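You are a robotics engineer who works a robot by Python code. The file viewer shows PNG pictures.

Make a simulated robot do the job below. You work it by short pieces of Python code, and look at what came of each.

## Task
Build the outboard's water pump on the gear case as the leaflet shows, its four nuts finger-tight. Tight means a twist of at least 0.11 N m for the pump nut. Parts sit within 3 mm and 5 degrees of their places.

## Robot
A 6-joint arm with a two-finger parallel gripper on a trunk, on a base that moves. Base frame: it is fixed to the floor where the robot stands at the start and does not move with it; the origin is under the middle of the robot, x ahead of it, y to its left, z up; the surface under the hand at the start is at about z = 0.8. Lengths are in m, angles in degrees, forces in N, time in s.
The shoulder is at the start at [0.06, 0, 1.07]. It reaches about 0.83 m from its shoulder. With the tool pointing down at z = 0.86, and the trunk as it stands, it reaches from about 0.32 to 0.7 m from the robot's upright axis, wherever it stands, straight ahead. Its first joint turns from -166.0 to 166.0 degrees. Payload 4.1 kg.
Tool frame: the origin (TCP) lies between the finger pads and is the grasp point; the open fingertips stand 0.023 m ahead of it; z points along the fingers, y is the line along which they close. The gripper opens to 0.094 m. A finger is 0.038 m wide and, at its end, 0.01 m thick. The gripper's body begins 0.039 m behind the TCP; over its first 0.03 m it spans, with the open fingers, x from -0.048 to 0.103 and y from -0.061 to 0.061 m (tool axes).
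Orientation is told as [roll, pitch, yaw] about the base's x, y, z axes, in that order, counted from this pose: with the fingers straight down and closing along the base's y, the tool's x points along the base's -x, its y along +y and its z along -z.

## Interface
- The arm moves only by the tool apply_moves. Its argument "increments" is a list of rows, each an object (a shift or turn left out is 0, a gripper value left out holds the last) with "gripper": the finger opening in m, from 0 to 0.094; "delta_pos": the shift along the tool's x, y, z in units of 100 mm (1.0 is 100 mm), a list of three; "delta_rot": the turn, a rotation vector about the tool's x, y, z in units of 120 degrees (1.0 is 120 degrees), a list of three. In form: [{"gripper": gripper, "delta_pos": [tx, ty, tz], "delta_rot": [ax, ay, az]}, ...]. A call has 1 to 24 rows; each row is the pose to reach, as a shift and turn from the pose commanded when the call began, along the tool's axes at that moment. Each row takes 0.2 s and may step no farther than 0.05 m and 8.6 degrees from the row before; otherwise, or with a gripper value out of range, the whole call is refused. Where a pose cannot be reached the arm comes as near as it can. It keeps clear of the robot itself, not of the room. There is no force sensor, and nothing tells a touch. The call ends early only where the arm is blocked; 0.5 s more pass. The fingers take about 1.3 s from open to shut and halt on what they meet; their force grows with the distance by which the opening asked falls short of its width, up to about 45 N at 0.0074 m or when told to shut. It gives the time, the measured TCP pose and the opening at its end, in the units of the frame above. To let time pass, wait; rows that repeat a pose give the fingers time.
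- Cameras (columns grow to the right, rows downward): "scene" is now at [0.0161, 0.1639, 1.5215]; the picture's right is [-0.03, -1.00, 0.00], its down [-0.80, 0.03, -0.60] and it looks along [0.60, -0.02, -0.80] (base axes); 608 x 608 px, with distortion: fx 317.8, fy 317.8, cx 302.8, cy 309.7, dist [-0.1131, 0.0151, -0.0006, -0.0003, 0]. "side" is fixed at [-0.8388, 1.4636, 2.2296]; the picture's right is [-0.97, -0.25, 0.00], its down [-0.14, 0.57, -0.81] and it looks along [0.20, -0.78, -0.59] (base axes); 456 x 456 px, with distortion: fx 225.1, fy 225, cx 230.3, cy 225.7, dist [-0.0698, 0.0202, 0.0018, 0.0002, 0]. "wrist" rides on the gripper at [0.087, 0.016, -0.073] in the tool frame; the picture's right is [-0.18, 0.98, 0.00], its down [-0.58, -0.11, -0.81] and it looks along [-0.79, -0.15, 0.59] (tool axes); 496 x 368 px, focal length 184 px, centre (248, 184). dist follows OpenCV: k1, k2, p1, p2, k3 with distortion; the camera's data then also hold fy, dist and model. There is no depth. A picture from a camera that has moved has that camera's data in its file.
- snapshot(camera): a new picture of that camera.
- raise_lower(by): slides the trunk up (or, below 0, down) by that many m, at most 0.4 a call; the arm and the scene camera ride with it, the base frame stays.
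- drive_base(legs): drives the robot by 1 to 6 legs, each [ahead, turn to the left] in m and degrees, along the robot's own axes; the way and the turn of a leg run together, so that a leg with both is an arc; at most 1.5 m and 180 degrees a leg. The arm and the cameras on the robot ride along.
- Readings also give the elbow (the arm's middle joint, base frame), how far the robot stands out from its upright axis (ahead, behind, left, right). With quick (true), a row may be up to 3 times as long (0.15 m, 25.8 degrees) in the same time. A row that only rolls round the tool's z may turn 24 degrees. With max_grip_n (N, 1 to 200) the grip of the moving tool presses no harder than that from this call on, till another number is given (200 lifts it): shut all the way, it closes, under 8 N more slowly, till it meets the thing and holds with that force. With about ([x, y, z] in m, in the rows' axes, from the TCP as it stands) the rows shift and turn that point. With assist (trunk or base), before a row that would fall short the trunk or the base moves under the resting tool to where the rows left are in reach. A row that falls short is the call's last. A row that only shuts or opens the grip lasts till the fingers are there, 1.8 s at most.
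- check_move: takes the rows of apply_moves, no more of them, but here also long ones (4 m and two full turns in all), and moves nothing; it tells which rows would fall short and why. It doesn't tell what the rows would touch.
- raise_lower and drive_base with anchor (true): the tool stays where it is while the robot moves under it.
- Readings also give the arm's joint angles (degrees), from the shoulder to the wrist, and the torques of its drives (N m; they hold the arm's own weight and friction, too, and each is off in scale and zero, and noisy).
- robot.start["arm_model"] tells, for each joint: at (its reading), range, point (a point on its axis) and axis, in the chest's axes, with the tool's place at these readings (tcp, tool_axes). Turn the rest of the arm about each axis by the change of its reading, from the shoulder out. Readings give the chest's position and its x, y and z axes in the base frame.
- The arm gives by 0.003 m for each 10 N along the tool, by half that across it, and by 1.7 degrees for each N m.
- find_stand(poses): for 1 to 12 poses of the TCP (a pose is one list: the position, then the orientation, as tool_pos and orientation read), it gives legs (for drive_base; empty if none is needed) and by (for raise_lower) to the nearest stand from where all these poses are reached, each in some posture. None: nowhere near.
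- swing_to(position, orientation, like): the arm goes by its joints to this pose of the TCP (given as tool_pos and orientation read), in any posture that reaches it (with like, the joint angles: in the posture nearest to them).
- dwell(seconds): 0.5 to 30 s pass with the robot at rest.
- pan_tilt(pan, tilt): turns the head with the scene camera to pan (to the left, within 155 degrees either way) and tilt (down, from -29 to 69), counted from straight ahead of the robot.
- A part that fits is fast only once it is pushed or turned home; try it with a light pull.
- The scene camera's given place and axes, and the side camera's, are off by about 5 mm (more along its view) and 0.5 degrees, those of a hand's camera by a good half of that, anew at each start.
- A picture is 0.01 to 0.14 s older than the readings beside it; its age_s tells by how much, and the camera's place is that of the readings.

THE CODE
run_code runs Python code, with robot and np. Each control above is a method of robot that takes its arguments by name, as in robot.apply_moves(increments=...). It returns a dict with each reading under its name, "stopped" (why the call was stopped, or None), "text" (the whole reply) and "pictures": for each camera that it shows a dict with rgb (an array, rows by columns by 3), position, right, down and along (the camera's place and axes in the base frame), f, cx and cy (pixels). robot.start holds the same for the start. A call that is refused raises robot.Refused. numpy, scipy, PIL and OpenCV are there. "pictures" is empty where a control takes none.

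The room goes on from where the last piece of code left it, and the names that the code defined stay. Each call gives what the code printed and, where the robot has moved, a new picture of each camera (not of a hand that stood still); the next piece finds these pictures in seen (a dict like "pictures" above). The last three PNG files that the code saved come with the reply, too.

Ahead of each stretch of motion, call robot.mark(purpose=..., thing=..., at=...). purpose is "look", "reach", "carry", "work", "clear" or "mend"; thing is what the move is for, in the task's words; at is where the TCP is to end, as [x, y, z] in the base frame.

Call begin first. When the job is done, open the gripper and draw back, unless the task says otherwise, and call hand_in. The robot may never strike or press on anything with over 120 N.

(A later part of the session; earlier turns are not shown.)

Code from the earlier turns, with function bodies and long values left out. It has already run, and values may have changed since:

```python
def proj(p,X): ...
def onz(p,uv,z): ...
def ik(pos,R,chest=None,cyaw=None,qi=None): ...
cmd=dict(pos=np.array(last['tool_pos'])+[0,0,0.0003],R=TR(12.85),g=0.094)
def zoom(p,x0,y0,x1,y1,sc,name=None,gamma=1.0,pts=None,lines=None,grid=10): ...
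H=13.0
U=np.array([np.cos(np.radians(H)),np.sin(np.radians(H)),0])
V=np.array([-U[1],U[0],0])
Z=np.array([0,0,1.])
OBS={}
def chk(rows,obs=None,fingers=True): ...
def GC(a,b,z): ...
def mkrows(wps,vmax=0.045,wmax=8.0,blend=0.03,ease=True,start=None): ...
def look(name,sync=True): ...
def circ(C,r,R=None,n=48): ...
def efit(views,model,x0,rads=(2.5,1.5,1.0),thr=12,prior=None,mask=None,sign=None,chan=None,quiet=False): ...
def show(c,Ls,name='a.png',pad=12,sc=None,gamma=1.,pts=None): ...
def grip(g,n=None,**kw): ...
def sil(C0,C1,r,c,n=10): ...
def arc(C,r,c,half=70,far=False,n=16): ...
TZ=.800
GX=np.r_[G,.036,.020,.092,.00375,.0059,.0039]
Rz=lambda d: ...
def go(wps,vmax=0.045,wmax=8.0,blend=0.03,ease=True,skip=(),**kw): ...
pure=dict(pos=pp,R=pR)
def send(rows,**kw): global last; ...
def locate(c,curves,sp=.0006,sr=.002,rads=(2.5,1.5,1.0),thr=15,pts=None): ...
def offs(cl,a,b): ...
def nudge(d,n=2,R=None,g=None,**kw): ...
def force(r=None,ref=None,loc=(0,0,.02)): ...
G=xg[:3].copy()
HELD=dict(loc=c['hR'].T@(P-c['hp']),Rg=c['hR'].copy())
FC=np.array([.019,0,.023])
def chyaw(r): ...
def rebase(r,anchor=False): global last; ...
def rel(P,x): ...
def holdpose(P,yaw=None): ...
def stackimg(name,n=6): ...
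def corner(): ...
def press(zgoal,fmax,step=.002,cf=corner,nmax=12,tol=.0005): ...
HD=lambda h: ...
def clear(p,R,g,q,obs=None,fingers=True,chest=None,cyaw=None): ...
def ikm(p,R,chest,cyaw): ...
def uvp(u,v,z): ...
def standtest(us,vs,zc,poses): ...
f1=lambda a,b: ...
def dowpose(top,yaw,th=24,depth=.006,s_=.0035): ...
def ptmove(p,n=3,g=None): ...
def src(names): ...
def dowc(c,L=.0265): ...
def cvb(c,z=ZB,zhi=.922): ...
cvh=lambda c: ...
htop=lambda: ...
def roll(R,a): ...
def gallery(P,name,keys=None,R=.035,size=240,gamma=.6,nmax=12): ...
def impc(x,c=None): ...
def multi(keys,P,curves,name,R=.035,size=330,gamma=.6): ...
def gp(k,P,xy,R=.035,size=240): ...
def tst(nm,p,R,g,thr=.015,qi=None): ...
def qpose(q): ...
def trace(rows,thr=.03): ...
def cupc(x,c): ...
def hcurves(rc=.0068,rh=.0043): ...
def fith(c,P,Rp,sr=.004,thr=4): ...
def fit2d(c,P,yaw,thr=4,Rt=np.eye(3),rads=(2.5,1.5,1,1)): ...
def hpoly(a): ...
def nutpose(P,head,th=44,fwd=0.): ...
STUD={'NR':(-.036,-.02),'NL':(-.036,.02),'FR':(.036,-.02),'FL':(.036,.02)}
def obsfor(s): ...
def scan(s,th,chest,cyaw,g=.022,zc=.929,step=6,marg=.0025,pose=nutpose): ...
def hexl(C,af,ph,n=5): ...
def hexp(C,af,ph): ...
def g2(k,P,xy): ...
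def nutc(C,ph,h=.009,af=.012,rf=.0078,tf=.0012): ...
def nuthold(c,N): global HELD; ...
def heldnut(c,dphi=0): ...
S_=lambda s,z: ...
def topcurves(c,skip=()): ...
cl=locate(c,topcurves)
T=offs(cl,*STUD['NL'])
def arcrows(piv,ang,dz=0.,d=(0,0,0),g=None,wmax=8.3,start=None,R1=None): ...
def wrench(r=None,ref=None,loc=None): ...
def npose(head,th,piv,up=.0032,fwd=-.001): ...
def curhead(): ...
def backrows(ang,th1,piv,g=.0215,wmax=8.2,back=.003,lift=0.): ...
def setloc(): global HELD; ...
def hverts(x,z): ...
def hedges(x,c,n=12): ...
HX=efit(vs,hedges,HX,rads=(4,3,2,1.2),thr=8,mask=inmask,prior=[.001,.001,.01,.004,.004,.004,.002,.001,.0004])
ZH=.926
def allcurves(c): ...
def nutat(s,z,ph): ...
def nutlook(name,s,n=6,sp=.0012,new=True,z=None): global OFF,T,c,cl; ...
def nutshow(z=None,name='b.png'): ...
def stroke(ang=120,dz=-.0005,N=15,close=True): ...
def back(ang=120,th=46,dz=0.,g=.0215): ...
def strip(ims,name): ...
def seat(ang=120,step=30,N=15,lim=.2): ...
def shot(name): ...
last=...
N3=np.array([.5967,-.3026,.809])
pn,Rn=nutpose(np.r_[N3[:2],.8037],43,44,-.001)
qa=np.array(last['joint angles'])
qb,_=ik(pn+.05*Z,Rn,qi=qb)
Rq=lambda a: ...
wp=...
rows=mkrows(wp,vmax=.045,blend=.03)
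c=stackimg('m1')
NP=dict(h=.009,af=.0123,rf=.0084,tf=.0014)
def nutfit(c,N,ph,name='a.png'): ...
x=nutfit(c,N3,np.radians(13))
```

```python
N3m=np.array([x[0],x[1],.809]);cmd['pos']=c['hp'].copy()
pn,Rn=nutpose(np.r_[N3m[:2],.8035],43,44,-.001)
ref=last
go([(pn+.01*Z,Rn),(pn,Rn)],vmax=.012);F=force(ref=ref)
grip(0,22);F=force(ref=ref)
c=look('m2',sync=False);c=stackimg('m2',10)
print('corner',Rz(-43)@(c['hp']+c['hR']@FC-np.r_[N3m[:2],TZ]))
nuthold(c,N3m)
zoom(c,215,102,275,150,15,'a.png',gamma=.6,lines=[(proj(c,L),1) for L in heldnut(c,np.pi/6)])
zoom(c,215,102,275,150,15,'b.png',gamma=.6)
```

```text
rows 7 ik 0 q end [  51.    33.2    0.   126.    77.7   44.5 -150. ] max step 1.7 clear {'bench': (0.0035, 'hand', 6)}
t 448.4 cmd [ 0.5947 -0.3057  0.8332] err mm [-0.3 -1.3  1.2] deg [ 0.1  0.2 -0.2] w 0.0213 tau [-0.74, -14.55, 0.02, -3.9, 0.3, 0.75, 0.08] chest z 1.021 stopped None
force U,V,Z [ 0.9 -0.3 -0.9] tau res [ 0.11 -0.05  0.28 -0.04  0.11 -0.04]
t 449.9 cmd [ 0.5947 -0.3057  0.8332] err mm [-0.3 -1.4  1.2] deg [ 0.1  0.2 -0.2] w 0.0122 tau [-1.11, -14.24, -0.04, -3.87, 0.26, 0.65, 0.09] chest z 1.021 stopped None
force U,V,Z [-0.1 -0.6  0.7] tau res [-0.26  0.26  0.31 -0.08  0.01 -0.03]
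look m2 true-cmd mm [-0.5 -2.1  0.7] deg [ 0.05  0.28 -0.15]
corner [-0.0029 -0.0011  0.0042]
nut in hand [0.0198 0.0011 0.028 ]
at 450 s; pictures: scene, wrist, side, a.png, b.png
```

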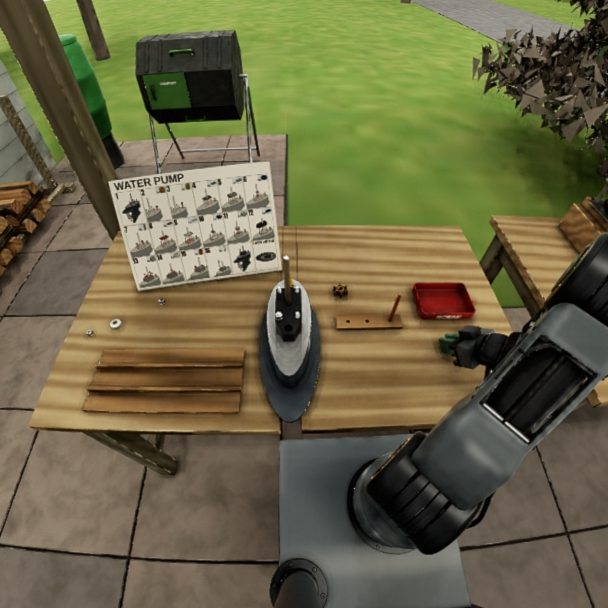

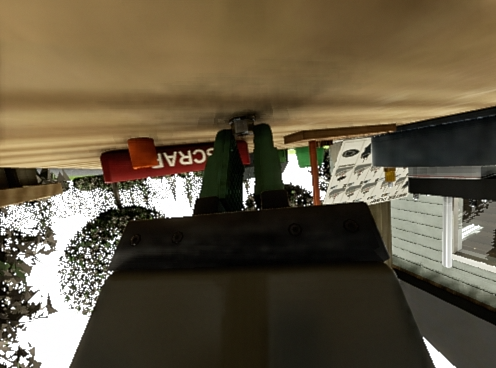

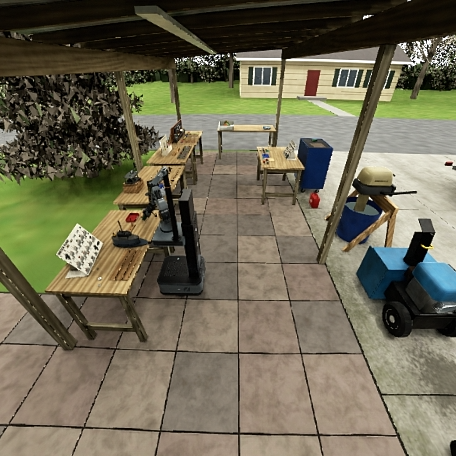

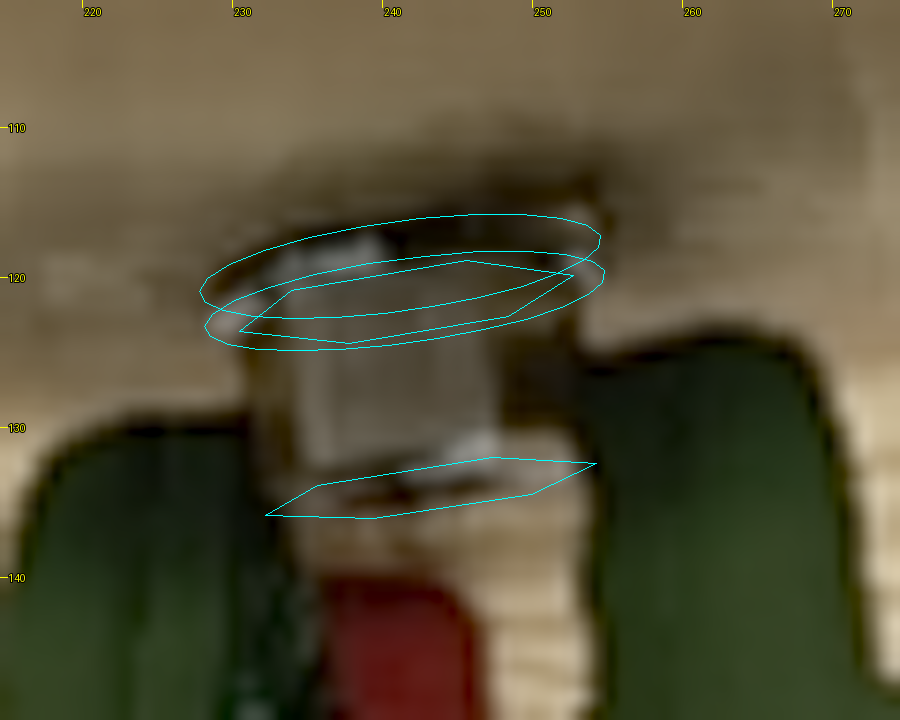

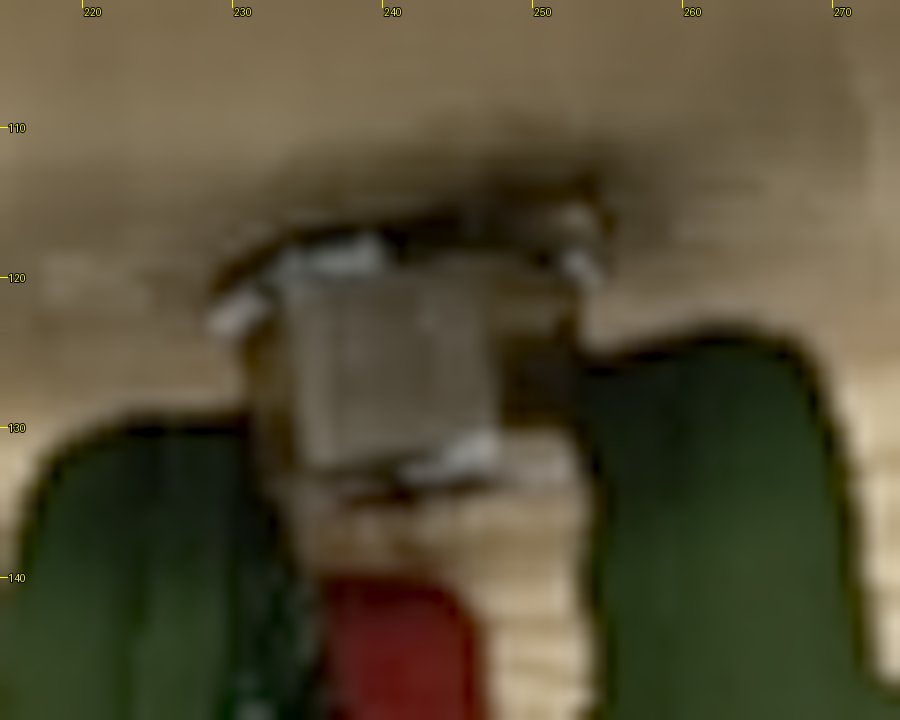

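```python
def setnut(fw,up):
    global HELD
    Rr=HELD['Rrel'];HELD=dict(loc=FC+Rr@np.array([fw,0,-up]),Rrel=Rr);print(HELD['loc'])
setnut(.0022,.0046)
s='FR';HS=H+151+27;cmd['pos']=c['hp'].copy();p0=cmd['pos'].copy()
fw=Rz(HS)@[1,0,0]
wp=[(p0+.05*Z,None),holdpose(GC(-.04,-.34,.95),65),holdpose(GC(.0,-.24,.985),105),holdpose(GC(.04,-.14,.98),145),holdpose(GC(.06,-.06,.972),178),holdpose(S_(s,.962)-.006*fw,HS),holdpose(S_(s,.955)-.002*fw,HS),holdpose(S_(s,.947)-.001*fw,HS)]
rows=mkrows(wp,vmax=.045,blend=.02);print(chk([(p,R,.0125) for p,R,g in rows]));trace(rows)
```

```text
[ 0.0206 -0.      0.0278]
rows 24 ik 0 q end [ -14.9   46.9    0.    66.3   12.6  108.9 -162.8] max step 8.9 clear {'shaft': (0.0072, 'finger', 23), 'studs': (0.0129, 'finger', 23), 'stack': (0.0258, 'finger', 23), 'bench': (0.0176, 'hand', 0)}
True
0 [-0.059 -0.392  0.847] [  51.3   30.8    0.   126.2   75.3   45.2 -147.1]  {'bench': (0.0176, 'hand')}
1 [-0.059 -0.391  0.876] [  51.2   25.9    0.   126.9   71.4   46.4 -141.3]  {}
2 [-0.054 -0.377  0.914] [  49.4   20.6    0.   125.4   62.5   51.3 -134.3]  {}
3 [-0.048 -0.36   0.951] [  46.9   16.5    0.   122.8   55.2   57.6 -129.3]  {}
4 [-0.042 -0.342  0.983] [  44.1   13.9    0.   119.5   49.9   64.  -126.3]  {}
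5 [-0.033 -0.322  0.992] [  40.7   14.4    0.   116.9   47.1   68.  -127. ]  {}
6 [-0.025 -0.303  0.999] [  37.2   15.4    0.   114.    44.7   71.6 -128.1]  {}
7 [-0.016 -0.283  1.006] [  33.5   16.6    0.   110.9   42.3   75.3 -129.2]  {}
8 [-0.008 -0.263  1.013] [  29.7   18.     0.   107.6   40.1   79.  -130.5]  {}
9 [ 0.001 -0.243  1.019] [  25.8   19.7    0.   103.9   38.    82.6 -131.9]  {}
10 [ 0.009 -0.223  1.018] [  21.9   22.1    0.   100.4   36.    85.6 -134. ]  {}
11 [ 0.018 -0.203  1.017] [  18.1   24.8    0.    96.6   34.    88.5 -136.1]  {}
12 [ 0.026 -0.183  1.016] [  14.2   27.6    0.    92.5   31.9   91.6 -138.4]  {}
13 [ 0.035 -0.163  1.015] [  10.4   30.5    0.    87.9   29.7   94.8 -140.7]  {}
14 [ 0.043 -0.143  1.014] [   6.6   33.6    0.    83.1   27.5   98.1 -143.2]  {}
15 [ 0.048 -0.123  1.012] [   3.    36.5    0.    78.7   25.1  101.2 -146. ]  {}
16 [ 0.053 -0.103  1.01 ] [  -0.6   39.4    0.    74.    22.6  104.4 -149.1]  {}
17 [ 0.059 -0.083  1.009] [  -4.1   42.6    0.    69.    20.   107.6 -152.3]  {}
18 [ 0.063 -0.063  1.006] [  -7.6   45.7    0.    63.9   17.3  110.8 -155.8]  {}
19 [ 0.054 -0.038  1.001] [ -11.7   46.6    0.    63.3   14.6  111.5 -159.7]  {'shaft': (0.0272, 'finger')}
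20 [ 0.048 -0.023  0.997] [ -14.3   46.9    0.    63.4   13.   111.6 -161.9]  {'shaft': (0.014, 'finger'), 'studs': (0.0289, 'finger')}
21 [ 0.043 -0.02   0.988] [ -14.9   46.6    0.    65.4   12.7  110.  -162.6]  {'shaft': (0.0084, 'finger'), 'studs': (0.0199, 'finger')}
22 [ 0.042 -0.02   0.983] [ -14.9   46.8    0.    66.1   12.6  109.2 -162.7]  {'shaft': (0.0075, 'finger'), 'studs': (0.0147, 'finger'), 'stack': (0.0276, 'finger')}
23 [ 0.041 -0.02   0.981] [ -14.9   46.9    0.    66.3   12.6  108.9 -162.8]  {'shaft': (0.0072, 'finger'), 'studs': (0.0129, 'finger'), 'stack': (0.0258, 'finger')}
at 450 s; pictures: none, as the robot has not moved
```

```python
robot.mark(purpose='carry',thing='pump nut',at=[float(x) for x in holdpose(S_(s,.931),HS)[0]])
go(wp,vmax=.045,blend=.02)
OFF=np.array(last['tool_pos'])-cmd['pos']
_hn=heldnut
def heldnut(c,dphi=np.pi/6): return _hn(c,dphi)
def allcurves(c):
    L=hedges(HX,c)+sil(GC(0,0,ZH+.003),GC(0,0,1.06),GX[7],c,20)
    for k in STUD:
        if k not in DONE: L+=sil(S_(k,ZH+.002),S_(k,.937),.0038,c,6)
    return L+sil(GC(.092,0,.912),GC(.092,0,.923),GX[8],c,8)
DONE=['NL']
nutlook('m3',s)
show(cl,allcurves(cl)[:-4]+[(L,1) for L in heldnut(cl)],'a.png',gamma=.6,sc=5)
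zoom(cl,215,85,270,146,14,'b.png',gamma=.6,lines=[(proj(cl,L),1) for L in heldnut(cl)]+[(proj(cl,circ(S_(s,.939),.003)),0)])
```

```text
rows 24 ik 0 q end [ -14.9   46.9    0.    66.3   12.6  108.9 -162.8] max step 8.9 clear {'shaft': (0.0072, 'finger', 23), 'studs': (0.0129, 'finger', 23), 'stack': (0.0258, 'finger', 23), 'bench': (0.0176, 'hand', 0)}
t 455.1 cmd [0.6111 0.0769 0.9813] err mm [1.5 0.9 0.1] deg [-0.   0.1 -0.4] w 0.012 tau [-0.43, -19.8, -0.04, -6.9, 0.13, 0.92, 0.06] chest z 1.021 stopped None
look m3 true-cmd mm [1.5 0.6 0.4] deg [ 0.    0.05 -0.41]
locate d mm [-0.26  1.01 -0.72] deg [ 0.14  0.08 -0.07] n 106 med px 0.39 sd [0.3  0.15 0.24]
held point z 0.9465  off mm U 2.55 V 1.58
OFF mm [ 1.2  1.8 -0.5]
show a.png origin 142 6 sc 5
at 455 s; pictures: scene, wrist, side, a.png, b.png
```

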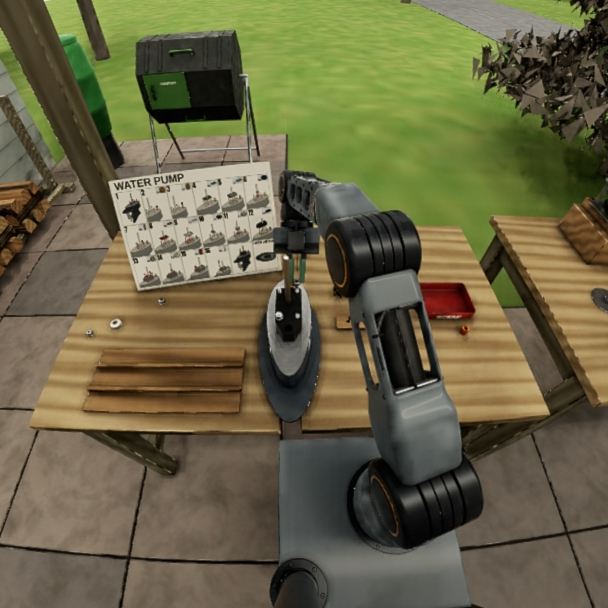

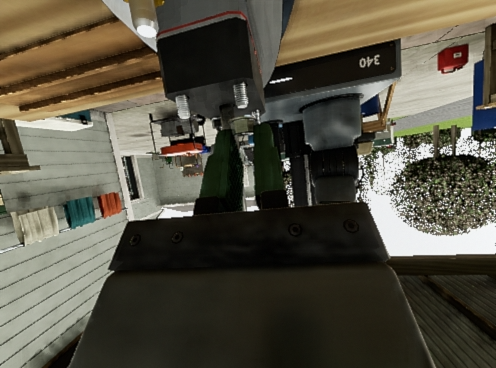

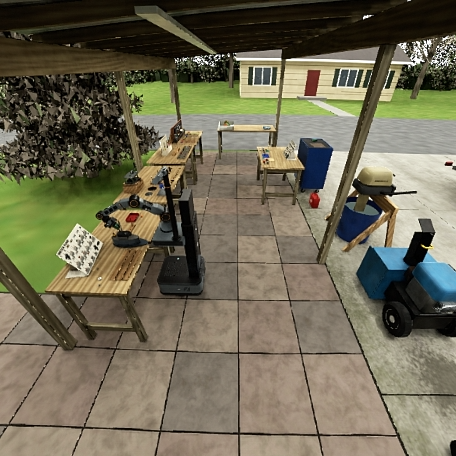

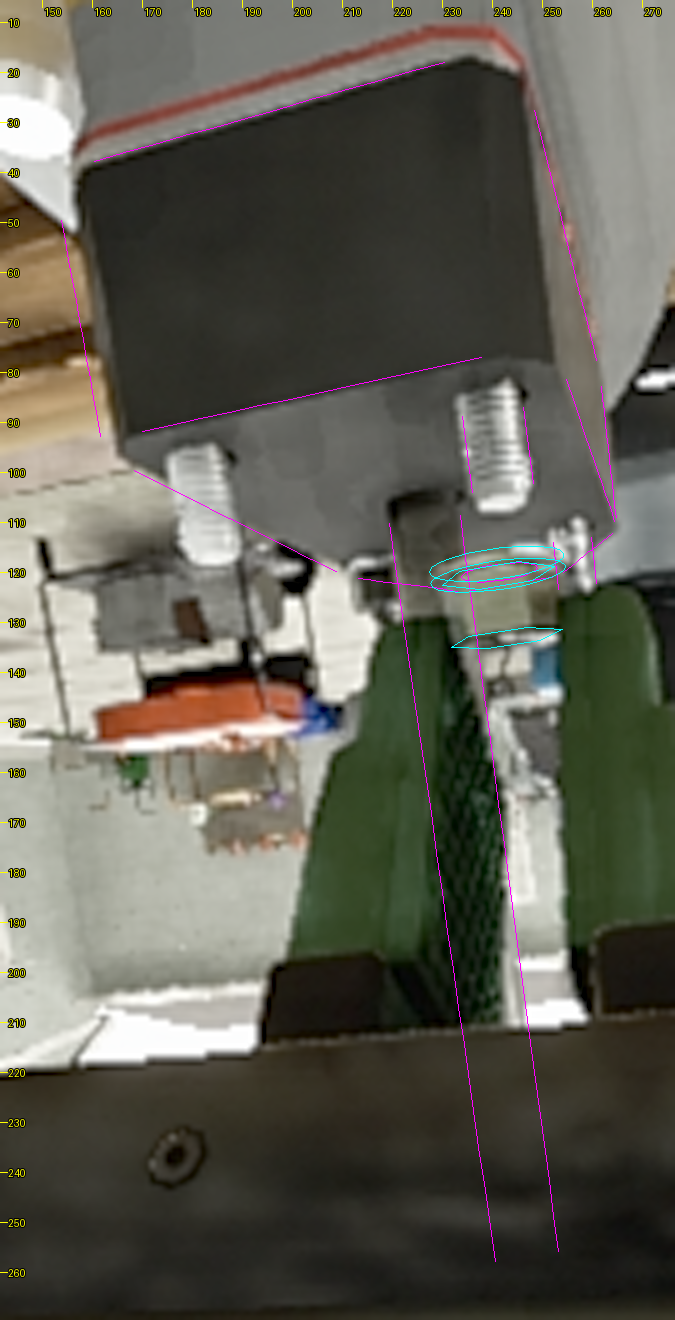

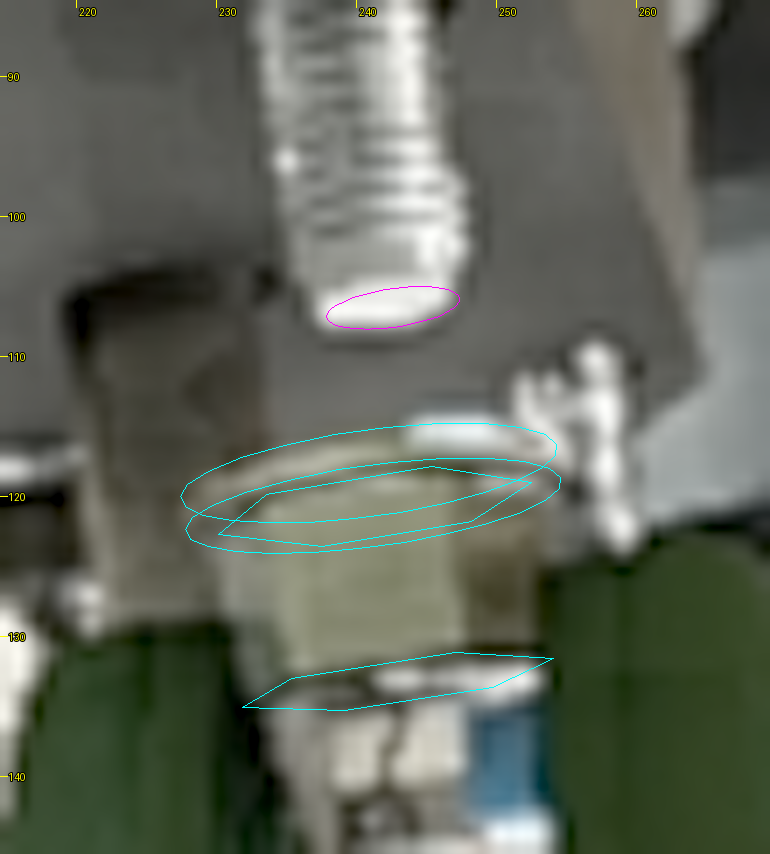

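```python
def studloc(cl,sp=.0008):
    c2=dict(cl,mask=c['mask']);c3=locate(c2,lambda c:topcurves(c,DONE)+sil(GC(.092,0,.912),GC(.092,0,.923),GX[8],c,8)+[circ(GC(.092,0,.9244),.003,n=16)],sp=sp);offs(c3,*STUD[s]);return c3
cl=studloc(cl)
print(proj(cl,[S_('FL',.939),S_('FR',.939)]))
zoom(cl,170,85,270,146,9,'a.png',gamma=.8,lines=[(proj(cl,L),0) for L in topcurves(cl,DONE)])
```

```text
locate d mm [ 0.85 -0.38  0.5 ] deg [-0.02 -0.03  0.14] n 87 med px 0.23 sd [0.19 0.12 0.12]
held point z 0.9470  off mm U 3.31 V 0.99
[[184.195  117.2054]
 [241.865  106.2282]]
at 455 s; pictures: a.png
```

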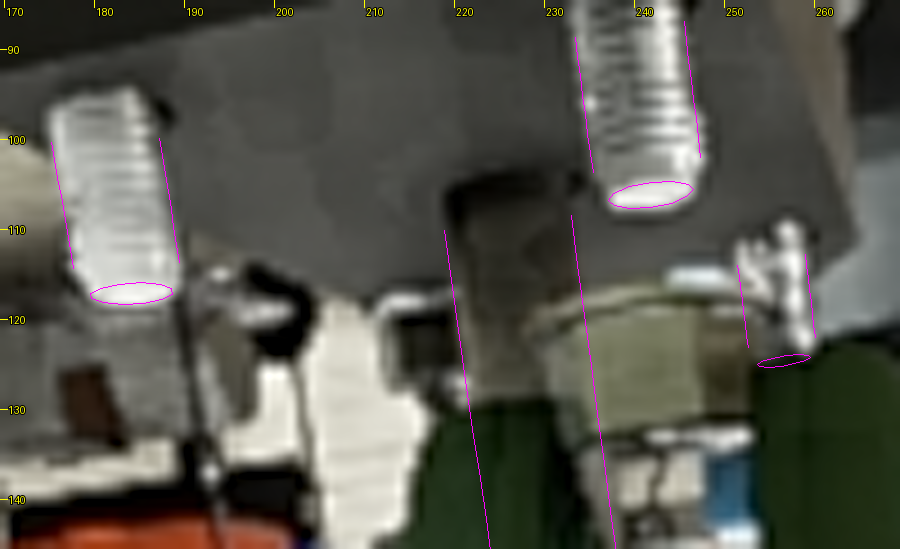

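```python
ref=last;OFF=cl['hp']-cmd['pos']-.0004*U
d=-.0028*U-.001*V;p0=cmd['pos'].copy()
send([(p0+a*d-b*.0065*Z,cmd['R'].copy(),0) for a,b in((.6,.2),(1,.55),(1,1))]);wrench(ref=ref)
nutlook('m4',s);cl=studloc(cl)
zoom(cl,170,85,270,146,9,'a.png',gamma=.8,lines=[(proj(cl,L),0) for L in topcurves(cl,DONE)]+[(proj(cl,heldnut(cl)[2]),1)])
```

```text
t 456.1 cmd [0.6086 0.0753 0.9748] err mm [1.4 1.6 0.6] deg [-0.   0.1 -0.4] w 0.012 tau [-1.15, -20.23, -0.2, -6.39, 0.2, 0.75, 0.08] chest z 1.021 stopped None
wrench U,V,Z [ 0.2 -0.9  0.6] Mz 0.029 sd [0.54 0.4  0.58 0.05] res [-0.72 -0.46  0.46  0.07 -0.17  0.02]
look m4 true-cmd mm [1.7 1.1 1. ] deg [ 0.01  0.07 -0.4 ]
locate d mm [-0.31  1.3  -2.  ] deg [0.07 0.03 0.04] n 92 med px 0.22 sd [0.26 0.13 0.14]
held point z 0.9390  off mm U 0.08 V 1.20
OFF mm [ 1.4  2.5 -1.5]
locate d mm [ 1.37 -0.6   0.69] deg [0.02 0.02 0.03] n 67 med px 0.25 sd [0.27 0.13 0.18]
held point z 0.9397  off mm U 1.27 V 0.34
at 456 s; pictures: scene, wrist, side, a.png
```

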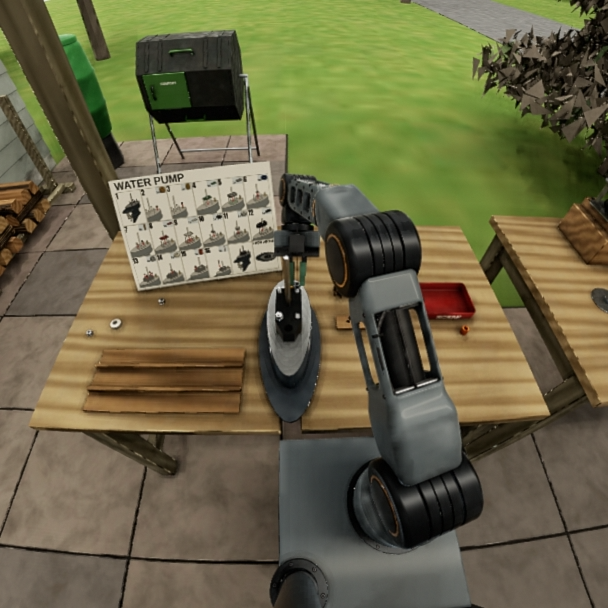

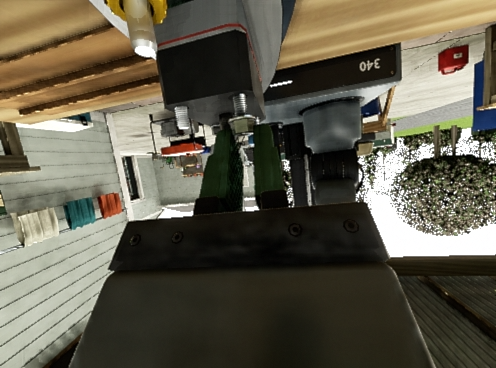

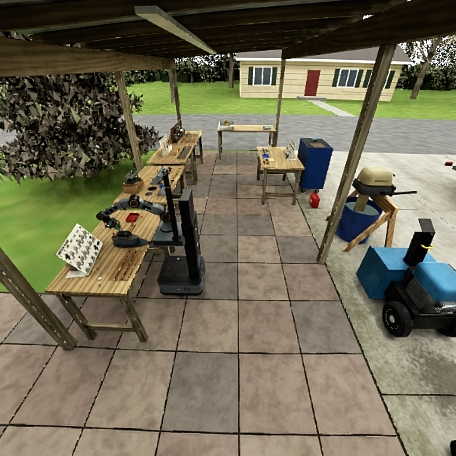

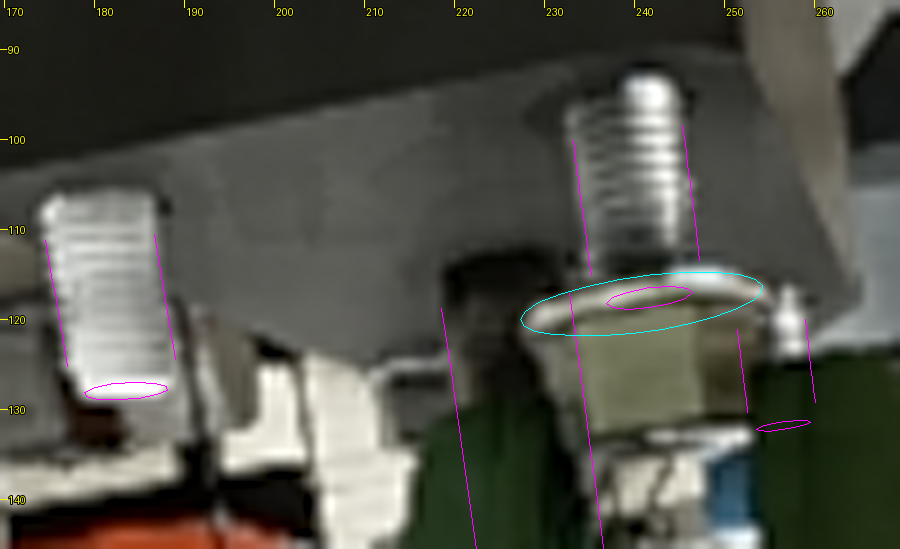

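```python
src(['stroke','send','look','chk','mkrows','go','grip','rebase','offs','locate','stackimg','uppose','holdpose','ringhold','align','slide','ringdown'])
print(T, cmd['pos']+cmd['R']@HELD['loc'], S_('FR',.9395))
```

```text
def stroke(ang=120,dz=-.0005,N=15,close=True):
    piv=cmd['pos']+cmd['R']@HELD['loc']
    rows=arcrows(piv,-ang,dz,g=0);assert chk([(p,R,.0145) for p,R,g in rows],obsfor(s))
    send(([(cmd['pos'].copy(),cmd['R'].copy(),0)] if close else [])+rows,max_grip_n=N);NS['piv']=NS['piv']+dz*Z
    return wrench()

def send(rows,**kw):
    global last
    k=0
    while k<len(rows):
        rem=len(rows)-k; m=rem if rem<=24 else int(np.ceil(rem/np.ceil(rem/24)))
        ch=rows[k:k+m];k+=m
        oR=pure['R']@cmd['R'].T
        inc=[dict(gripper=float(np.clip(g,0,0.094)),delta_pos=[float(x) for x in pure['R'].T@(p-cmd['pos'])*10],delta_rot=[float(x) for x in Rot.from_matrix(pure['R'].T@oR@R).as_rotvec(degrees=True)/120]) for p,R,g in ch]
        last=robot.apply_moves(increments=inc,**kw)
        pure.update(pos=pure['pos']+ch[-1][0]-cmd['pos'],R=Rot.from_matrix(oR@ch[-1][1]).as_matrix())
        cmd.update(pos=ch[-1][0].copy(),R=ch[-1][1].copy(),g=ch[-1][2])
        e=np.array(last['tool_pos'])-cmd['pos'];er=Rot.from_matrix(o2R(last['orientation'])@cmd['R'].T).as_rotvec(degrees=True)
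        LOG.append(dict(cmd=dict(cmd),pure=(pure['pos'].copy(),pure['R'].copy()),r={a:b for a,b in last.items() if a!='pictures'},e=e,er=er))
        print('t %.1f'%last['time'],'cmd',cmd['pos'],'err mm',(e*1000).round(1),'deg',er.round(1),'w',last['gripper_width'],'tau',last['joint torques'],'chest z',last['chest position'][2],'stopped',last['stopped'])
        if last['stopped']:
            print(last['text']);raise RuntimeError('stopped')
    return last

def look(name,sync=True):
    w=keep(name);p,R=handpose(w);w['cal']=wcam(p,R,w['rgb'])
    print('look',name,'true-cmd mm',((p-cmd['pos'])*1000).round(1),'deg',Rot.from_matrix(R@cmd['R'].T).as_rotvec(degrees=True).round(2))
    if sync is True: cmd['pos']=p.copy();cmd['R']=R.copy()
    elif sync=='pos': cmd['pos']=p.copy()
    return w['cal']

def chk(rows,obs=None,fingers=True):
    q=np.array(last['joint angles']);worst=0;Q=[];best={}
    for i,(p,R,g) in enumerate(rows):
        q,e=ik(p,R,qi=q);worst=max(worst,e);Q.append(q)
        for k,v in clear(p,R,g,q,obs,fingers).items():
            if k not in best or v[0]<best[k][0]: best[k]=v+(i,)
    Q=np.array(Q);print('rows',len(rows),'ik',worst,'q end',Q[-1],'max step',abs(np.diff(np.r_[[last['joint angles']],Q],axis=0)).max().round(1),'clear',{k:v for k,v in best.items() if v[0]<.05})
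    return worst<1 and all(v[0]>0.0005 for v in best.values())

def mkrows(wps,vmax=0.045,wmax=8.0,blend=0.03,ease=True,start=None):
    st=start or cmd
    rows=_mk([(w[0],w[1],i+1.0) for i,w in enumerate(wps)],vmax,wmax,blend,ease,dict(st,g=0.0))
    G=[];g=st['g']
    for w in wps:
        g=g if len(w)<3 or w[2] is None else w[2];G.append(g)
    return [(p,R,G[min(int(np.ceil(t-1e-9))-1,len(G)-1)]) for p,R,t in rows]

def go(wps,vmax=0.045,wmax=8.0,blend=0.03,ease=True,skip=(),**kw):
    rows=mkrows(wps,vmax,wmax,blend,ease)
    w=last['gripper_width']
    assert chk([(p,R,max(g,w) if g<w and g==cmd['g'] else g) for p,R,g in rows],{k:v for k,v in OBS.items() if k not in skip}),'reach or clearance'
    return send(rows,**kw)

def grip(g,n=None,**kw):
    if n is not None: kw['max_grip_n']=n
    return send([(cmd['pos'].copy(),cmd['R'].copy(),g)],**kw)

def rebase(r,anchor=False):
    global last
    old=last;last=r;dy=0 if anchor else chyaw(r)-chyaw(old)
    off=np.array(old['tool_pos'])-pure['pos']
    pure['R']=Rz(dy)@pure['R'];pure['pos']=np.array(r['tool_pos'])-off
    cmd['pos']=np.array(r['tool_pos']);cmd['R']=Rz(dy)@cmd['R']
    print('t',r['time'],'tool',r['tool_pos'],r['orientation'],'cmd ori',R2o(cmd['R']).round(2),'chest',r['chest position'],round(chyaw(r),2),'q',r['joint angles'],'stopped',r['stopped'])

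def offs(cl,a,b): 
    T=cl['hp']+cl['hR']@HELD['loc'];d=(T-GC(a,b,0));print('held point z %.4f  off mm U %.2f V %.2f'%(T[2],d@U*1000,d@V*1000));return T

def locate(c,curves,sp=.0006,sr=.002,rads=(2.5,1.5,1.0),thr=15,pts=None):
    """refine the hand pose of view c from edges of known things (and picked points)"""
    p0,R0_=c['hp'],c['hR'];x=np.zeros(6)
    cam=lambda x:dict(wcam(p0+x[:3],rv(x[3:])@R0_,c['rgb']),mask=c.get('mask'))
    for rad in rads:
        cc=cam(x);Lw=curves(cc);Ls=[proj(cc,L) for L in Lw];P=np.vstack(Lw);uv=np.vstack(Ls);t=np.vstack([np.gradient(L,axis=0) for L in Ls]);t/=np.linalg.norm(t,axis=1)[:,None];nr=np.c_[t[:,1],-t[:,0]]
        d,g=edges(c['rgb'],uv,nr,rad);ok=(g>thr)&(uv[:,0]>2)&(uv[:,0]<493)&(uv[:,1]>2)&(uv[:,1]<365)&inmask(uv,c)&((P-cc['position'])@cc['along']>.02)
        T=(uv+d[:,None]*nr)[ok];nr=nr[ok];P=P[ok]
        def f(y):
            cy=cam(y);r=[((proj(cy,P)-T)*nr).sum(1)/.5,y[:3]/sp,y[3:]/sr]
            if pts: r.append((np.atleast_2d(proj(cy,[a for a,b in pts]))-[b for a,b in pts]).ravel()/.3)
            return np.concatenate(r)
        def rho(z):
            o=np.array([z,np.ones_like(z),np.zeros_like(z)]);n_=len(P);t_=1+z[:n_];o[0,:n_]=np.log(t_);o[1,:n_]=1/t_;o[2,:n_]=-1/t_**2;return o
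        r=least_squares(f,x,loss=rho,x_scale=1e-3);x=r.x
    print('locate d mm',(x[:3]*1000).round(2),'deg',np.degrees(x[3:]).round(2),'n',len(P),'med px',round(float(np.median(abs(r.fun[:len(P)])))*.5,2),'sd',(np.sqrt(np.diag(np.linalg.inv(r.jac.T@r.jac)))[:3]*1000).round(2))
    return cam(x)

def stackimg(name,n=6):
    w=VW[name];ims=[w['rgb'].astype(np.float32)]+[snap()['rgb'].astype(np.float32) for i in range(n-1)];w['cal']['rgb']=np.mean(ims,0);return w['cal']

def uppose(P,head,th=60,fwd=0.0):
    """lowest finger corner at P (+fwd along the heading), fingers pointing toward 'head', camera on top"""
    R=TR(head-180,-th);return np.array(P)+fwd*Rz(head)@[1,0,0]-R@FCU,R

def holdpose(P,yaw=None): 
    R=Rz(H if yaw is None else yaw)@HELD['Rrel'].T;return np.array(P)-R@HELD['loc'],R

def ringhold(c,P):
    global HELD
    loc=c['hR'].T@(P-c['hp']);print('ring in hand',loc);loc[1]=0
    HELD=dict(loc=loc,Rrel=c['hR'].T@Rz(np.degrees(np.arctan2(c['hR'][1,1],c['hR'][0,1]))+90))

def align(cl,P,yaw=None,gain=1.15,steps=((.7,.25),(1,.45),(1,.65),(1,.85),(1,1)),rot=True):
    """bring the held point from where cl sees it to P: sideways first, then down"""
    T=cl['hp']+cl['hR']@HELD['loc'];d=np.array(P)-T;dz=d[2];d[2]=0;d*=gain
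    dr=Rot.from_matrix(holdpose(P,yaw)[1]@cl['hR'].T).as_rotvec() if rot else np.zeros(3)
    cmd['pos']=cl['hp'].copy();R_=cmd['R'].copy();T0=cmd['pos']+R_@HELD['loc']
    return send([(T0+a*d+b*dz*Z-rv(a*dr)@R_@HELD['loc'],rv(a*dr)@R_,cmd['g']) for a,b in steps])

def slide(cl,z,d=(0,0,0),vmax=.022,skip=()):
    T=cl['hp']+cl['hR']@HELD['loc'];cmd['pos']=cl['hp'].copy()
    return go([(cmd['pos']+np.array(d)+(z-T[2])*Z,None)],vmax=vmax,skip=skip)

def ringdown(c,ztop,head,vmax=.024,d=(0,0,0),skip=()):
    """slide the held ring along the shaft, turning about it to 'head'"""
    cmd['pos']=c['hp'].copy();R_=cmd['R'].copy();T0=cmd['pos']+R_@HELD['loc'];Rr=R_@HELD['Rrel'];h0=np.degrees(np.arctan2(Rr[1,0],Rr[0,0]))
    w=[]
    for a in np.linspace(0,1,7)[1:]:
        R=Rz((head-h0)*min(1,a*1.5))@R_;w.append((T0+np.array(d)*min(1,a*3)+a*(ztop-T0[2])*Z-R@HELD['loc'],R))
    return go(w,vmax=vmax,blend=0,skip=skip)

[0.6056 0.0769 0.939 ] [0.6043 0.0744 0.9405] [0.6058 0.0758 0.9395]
at 456 s; pictures: none, as the robot has not moved
```

```python
robot.mark(purpose='carry',thing='pump nut onto the far right stud',at=list(cmd['pos']-.009*Z))
nudge(-.0005*U-.0005*V-.003*Z,2);force(ref=ref,loc=HELD['loc'])
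nutlook('fr2','FR');c3=studloc(cl);nutshow()
```

```text
t 456.7 cmd [0.6082 0.0747 0.9718] err mm [ 0.6  1.1 -0.1] deg [-0.   0.1 -0.5] w 0.012 tau [-0.97, -19.77, 0.02, -6.71, 0.23, 0.78, 0.08] chest z 1.021 stopped None
force U,V,Z [ 0.  -0.9  0.7] tau res [-0.54 -0.04  0.12  0.1  -0.14  0.02]
look fr2 true-cmd mm [1.5 0.6 0.5] deg [-0.04  0.04 -0.48]
locate d mm [-1.12  0.48 -0.29] deg [0.08 0.   0.13] n 87 med px 0.23 sd [0.29 0.14 0.14]
held point z 0.9367  off mm U -1.55 V 0.42
OFF mm [ 0.3  2.  -0.8]
locate d mm [ 0.83 -0.46  0.16] deg [ 0.02 -0.07  0.08] n 64 med px 0.22 sd [0.32 0.16 0.21]
held point z 0.9369  off mm U -0.80 V -0.21
at 457 s; pictures: scene, wrist, side, b.png
```

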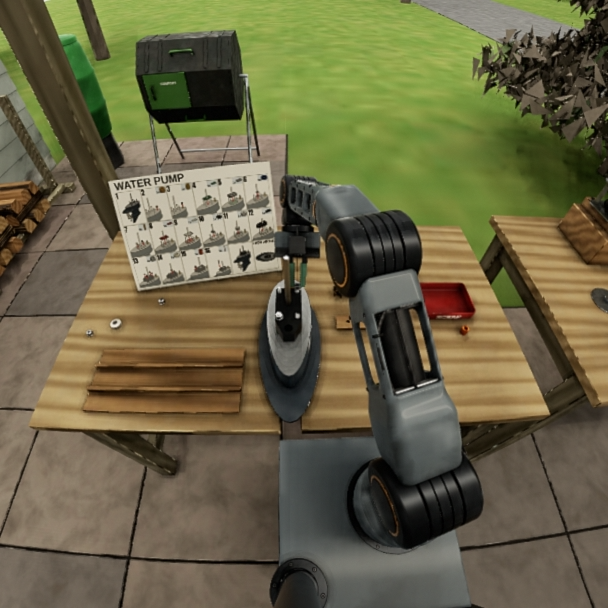

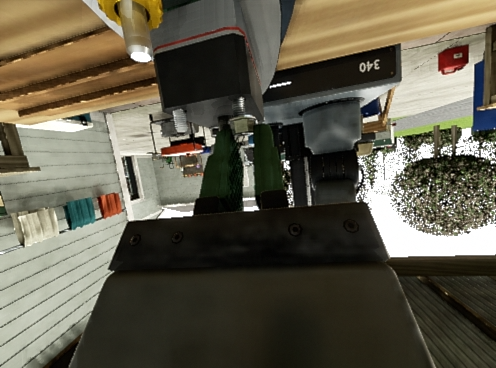

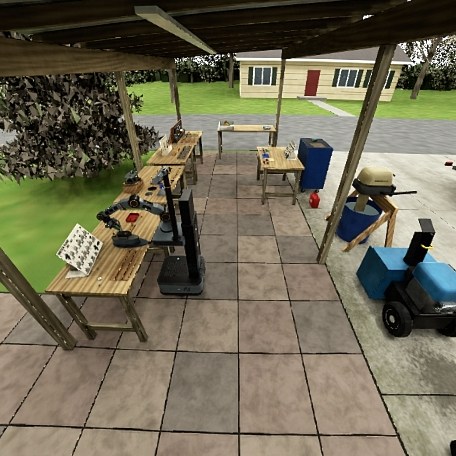

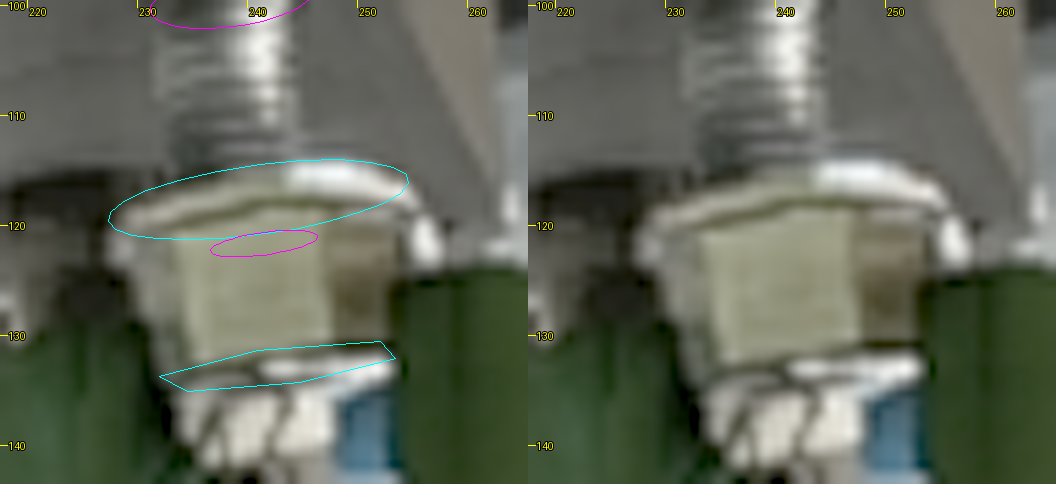

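```python
nudge(.0003*U-.0035*Z,2);F=force(ref=ref,loc=HELD['loc'])
if F[2]<3:
    nudge(-.0025*Z,2);F=force(ref=ref,loc=HELD['loc'])
nutlook('fr3','FR');c3=studloc(cl);nutshow()
```

```text
t 457.3 cmd [0.6085 0.0748 0.9683] err mm [0.2 2.4 0.4] deg [-0.   0.1 -0.4] w 0.012 tau [-0.93, -20.17, -0.06, -6.16, 0.08, 0.73, 0.12] chest z 1.021 stopped None
force U,V,Z [ 0.4 -0.4  1.5] tau res [-0.5  -0.4   0.65 -0.05 -0.19  0.06]
t 458.0 cmd [0.6085 0.0748 0.9658] err mm [1.3 1.8 0.2] deg [-0.   0.1 -0.4] w 0.012 tau [-0.77, -19.95, -0.19, -6.5, 0.15, 0.81, 0.11] chest z 1.021 stopped None
force U,V,Z [ 0.2 -0.4  0.8] tau res [-0.34 -0.17  0.31  0.02 -0.11  0.05]
look fr3 true-cmd mm [1.8 0.8 1.1] deg [ 0.02  0.07 -0.46]
locate d mm [-0.55  0.99 -0.65] deg [0.03 0.01 0.07] n 79 med px 0.18 sd [0.29 0.13 0.14]
held point z 0.9310  off mm U -1.02 V 0.80
OFF mm [ 0.5  2.4 -0.5]
locate d mm [ 0.02 -0.03 -0.08] deg [0.   0.   0.05] n 56 med px 0.25 sd [0.42 0.18 0.22]
held point z 0.9309  off mm U -1.01 V 0.76
at 458 s; pictures: scene, wrist, side, b.png
```

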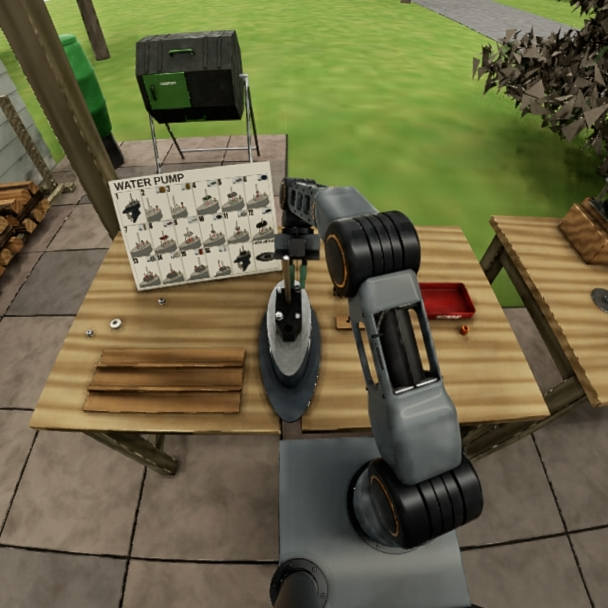

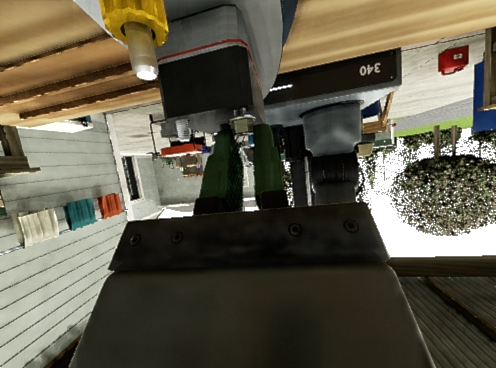

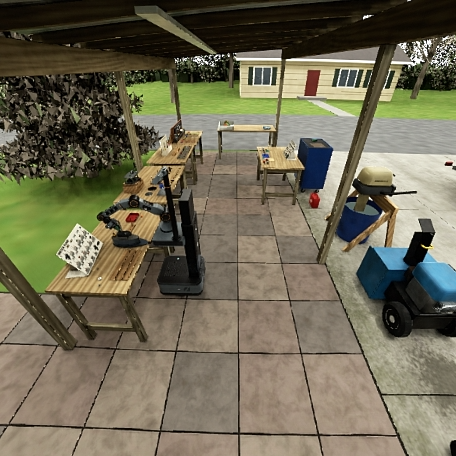

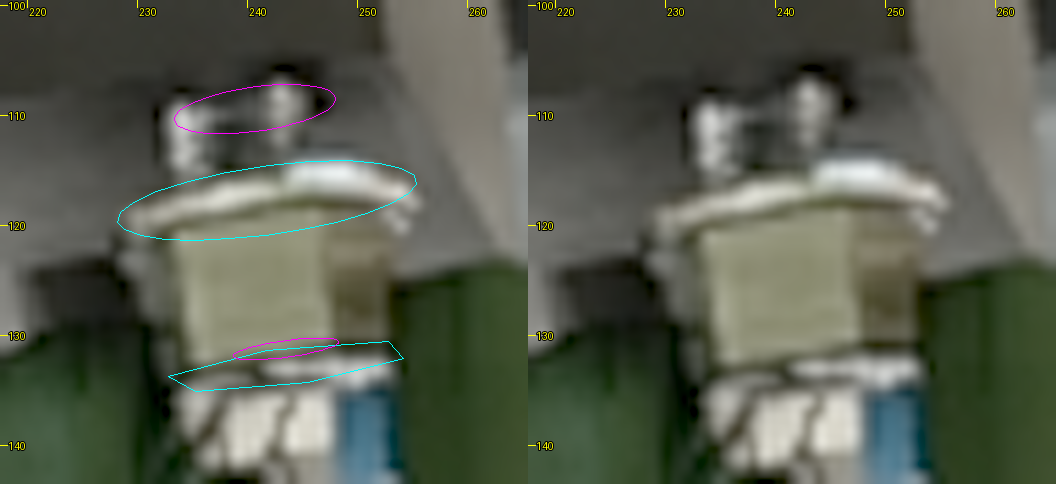

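```python
nudge(-.0002*V-.0016*Z,2);F=force(ref=ref,loc=HELD['loc'])
nutlook('fr4','FR');c3=studloc(cl);nutshow()
```

```text
t 458.6 cmd [0.6086 0.0746 0.9642] err mm [1.3 1.8 1.4] deg [ 0.1  0.1 -0.5] w 0.012 tau [0.6, -18.52, 0.05, -5.78, -0.33, 0.63, 0.07] chest z 1.0211 stopped None
force U,V,Z [0.  2.  3.2] tau res [ 1.03  1.27  1.02 -0.46 -0.29  0.01]
look fr4 true-cmd mm [1.1 1.8 1.7] deg [ 0.09  0.03 -0.46]
locate d mm [-0.57  0.94 -0.58] deg [0.06 0.04 0.05] n 73 med px 0.14 sd [0.27 0.12 0.13]
held point z 0.9300  off mm U -1.14 V 1.33
OFF mm [0.2 3.1 0.1]
locate d mm [ 0.2  -0.11  0.01] deg [0.01 0.01 0.03] n 57 med px 0.21 sd [0.41 0.18 0.21]
held point z 0.9300  off mm U -0.98 V 1.18
at 459 s; pictures: scene, wrist, side, b.png
```

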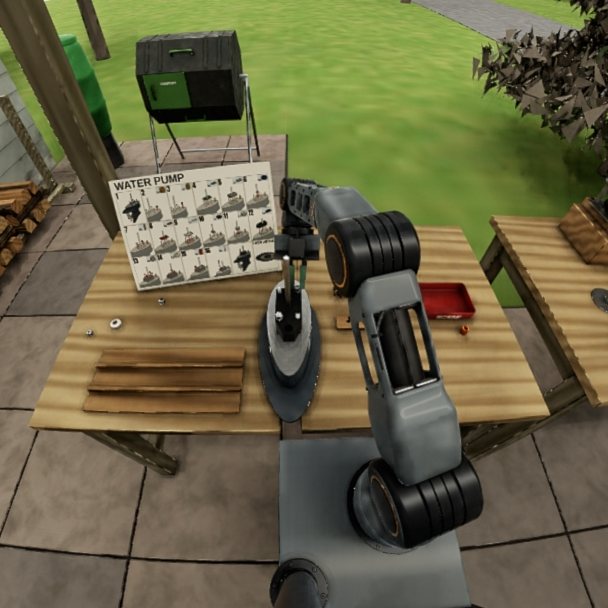

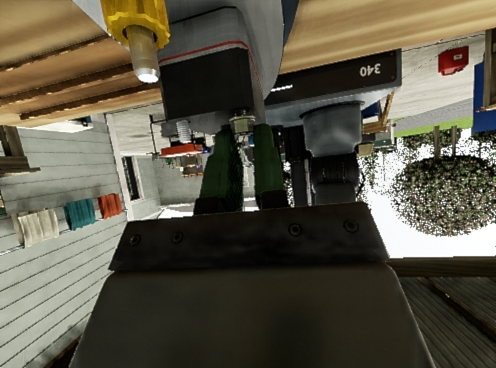

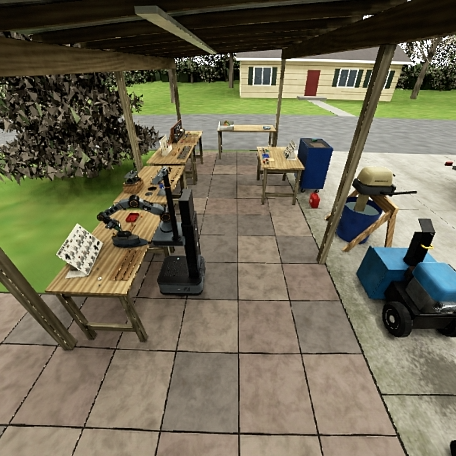

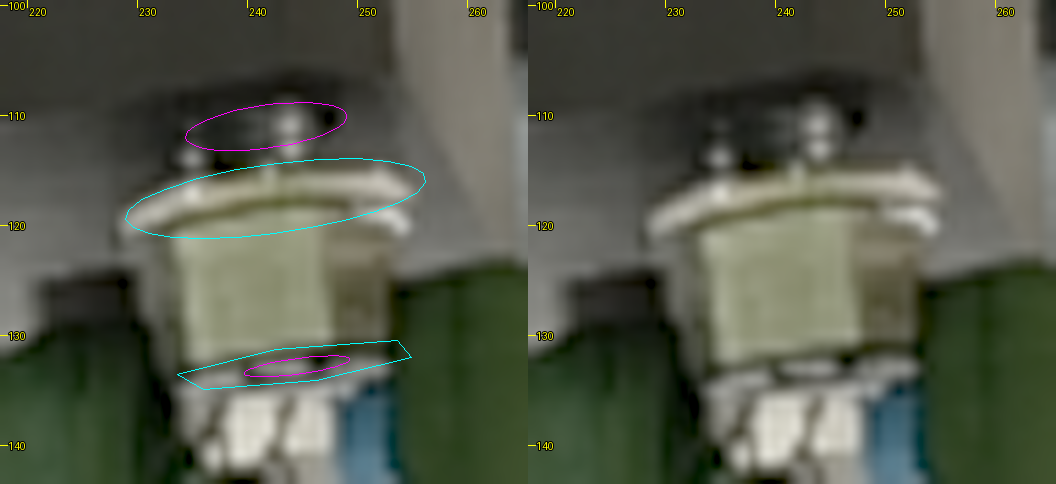

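```python
piv=cmd['pos']+cmd['R']@HELD['loc'];print(piv,curhead()-H-151)
rows=arcrows(piv,-120,0.0001,d=.0004*V,g=0);assert chk([(p,R,.0145) for p,R,g in rows],obsfor(s))
robot.mark(purpose='work',thing='pump nut on the far right stud',at=list(rows[-1][0]))
send(rows,max_grip_n=15);wrench()
NS=dict(s=s,piv=piv+.0004*V+.0002*Z,ang=120)
nutlook('fr5','FR');nutshow()
```

```text
[0.6042 0.0736 0.9299] -333.00000000000006
rows 16 ik 0 q end [  -7.1   13.5    0.   124.1   73.3   33.9 -110.9] max step 6.1 clear {'shaft': (0.0044, 'finger', 8), 'rod': (0.039, 'finger', 3), 'others': (0.0173, 'finger', 0)}
t 462.2 cmd [0.6028 0.0698 0.9643] err mm [2.7 3.3 0.6] deg [ 0.2 -0.1 -0.4] w 0.0122 tau [0.35, -12.21, 0.08, -5.32, -0.05, -0.09, 0.15] chest z 1.021 stopped None
wrench U,V,Z [ 2.7  4.5 -0.2] Mz 0.051 sd [0.66 0.78 0.83 0.05] res [ 1.42  0.1   1.14 -0.44 -0.38  0.04]
look fr5 true-cmd mm [1.7 2.  0.2] deg [ 0.26 -0.14 -0.42]
locate d mm [ 0.36 -1.42  0.46] deg [-0.14 -0.04 -0.15] n 94 med px 0.24 sd [0.07 0.16 0.14]
held point z 0.9306  off mm U -0.30 V -0.53
OFF mm [1.3 1.1 0.6]
at 462 s; pictures: scene, wrist, side, b.png
```

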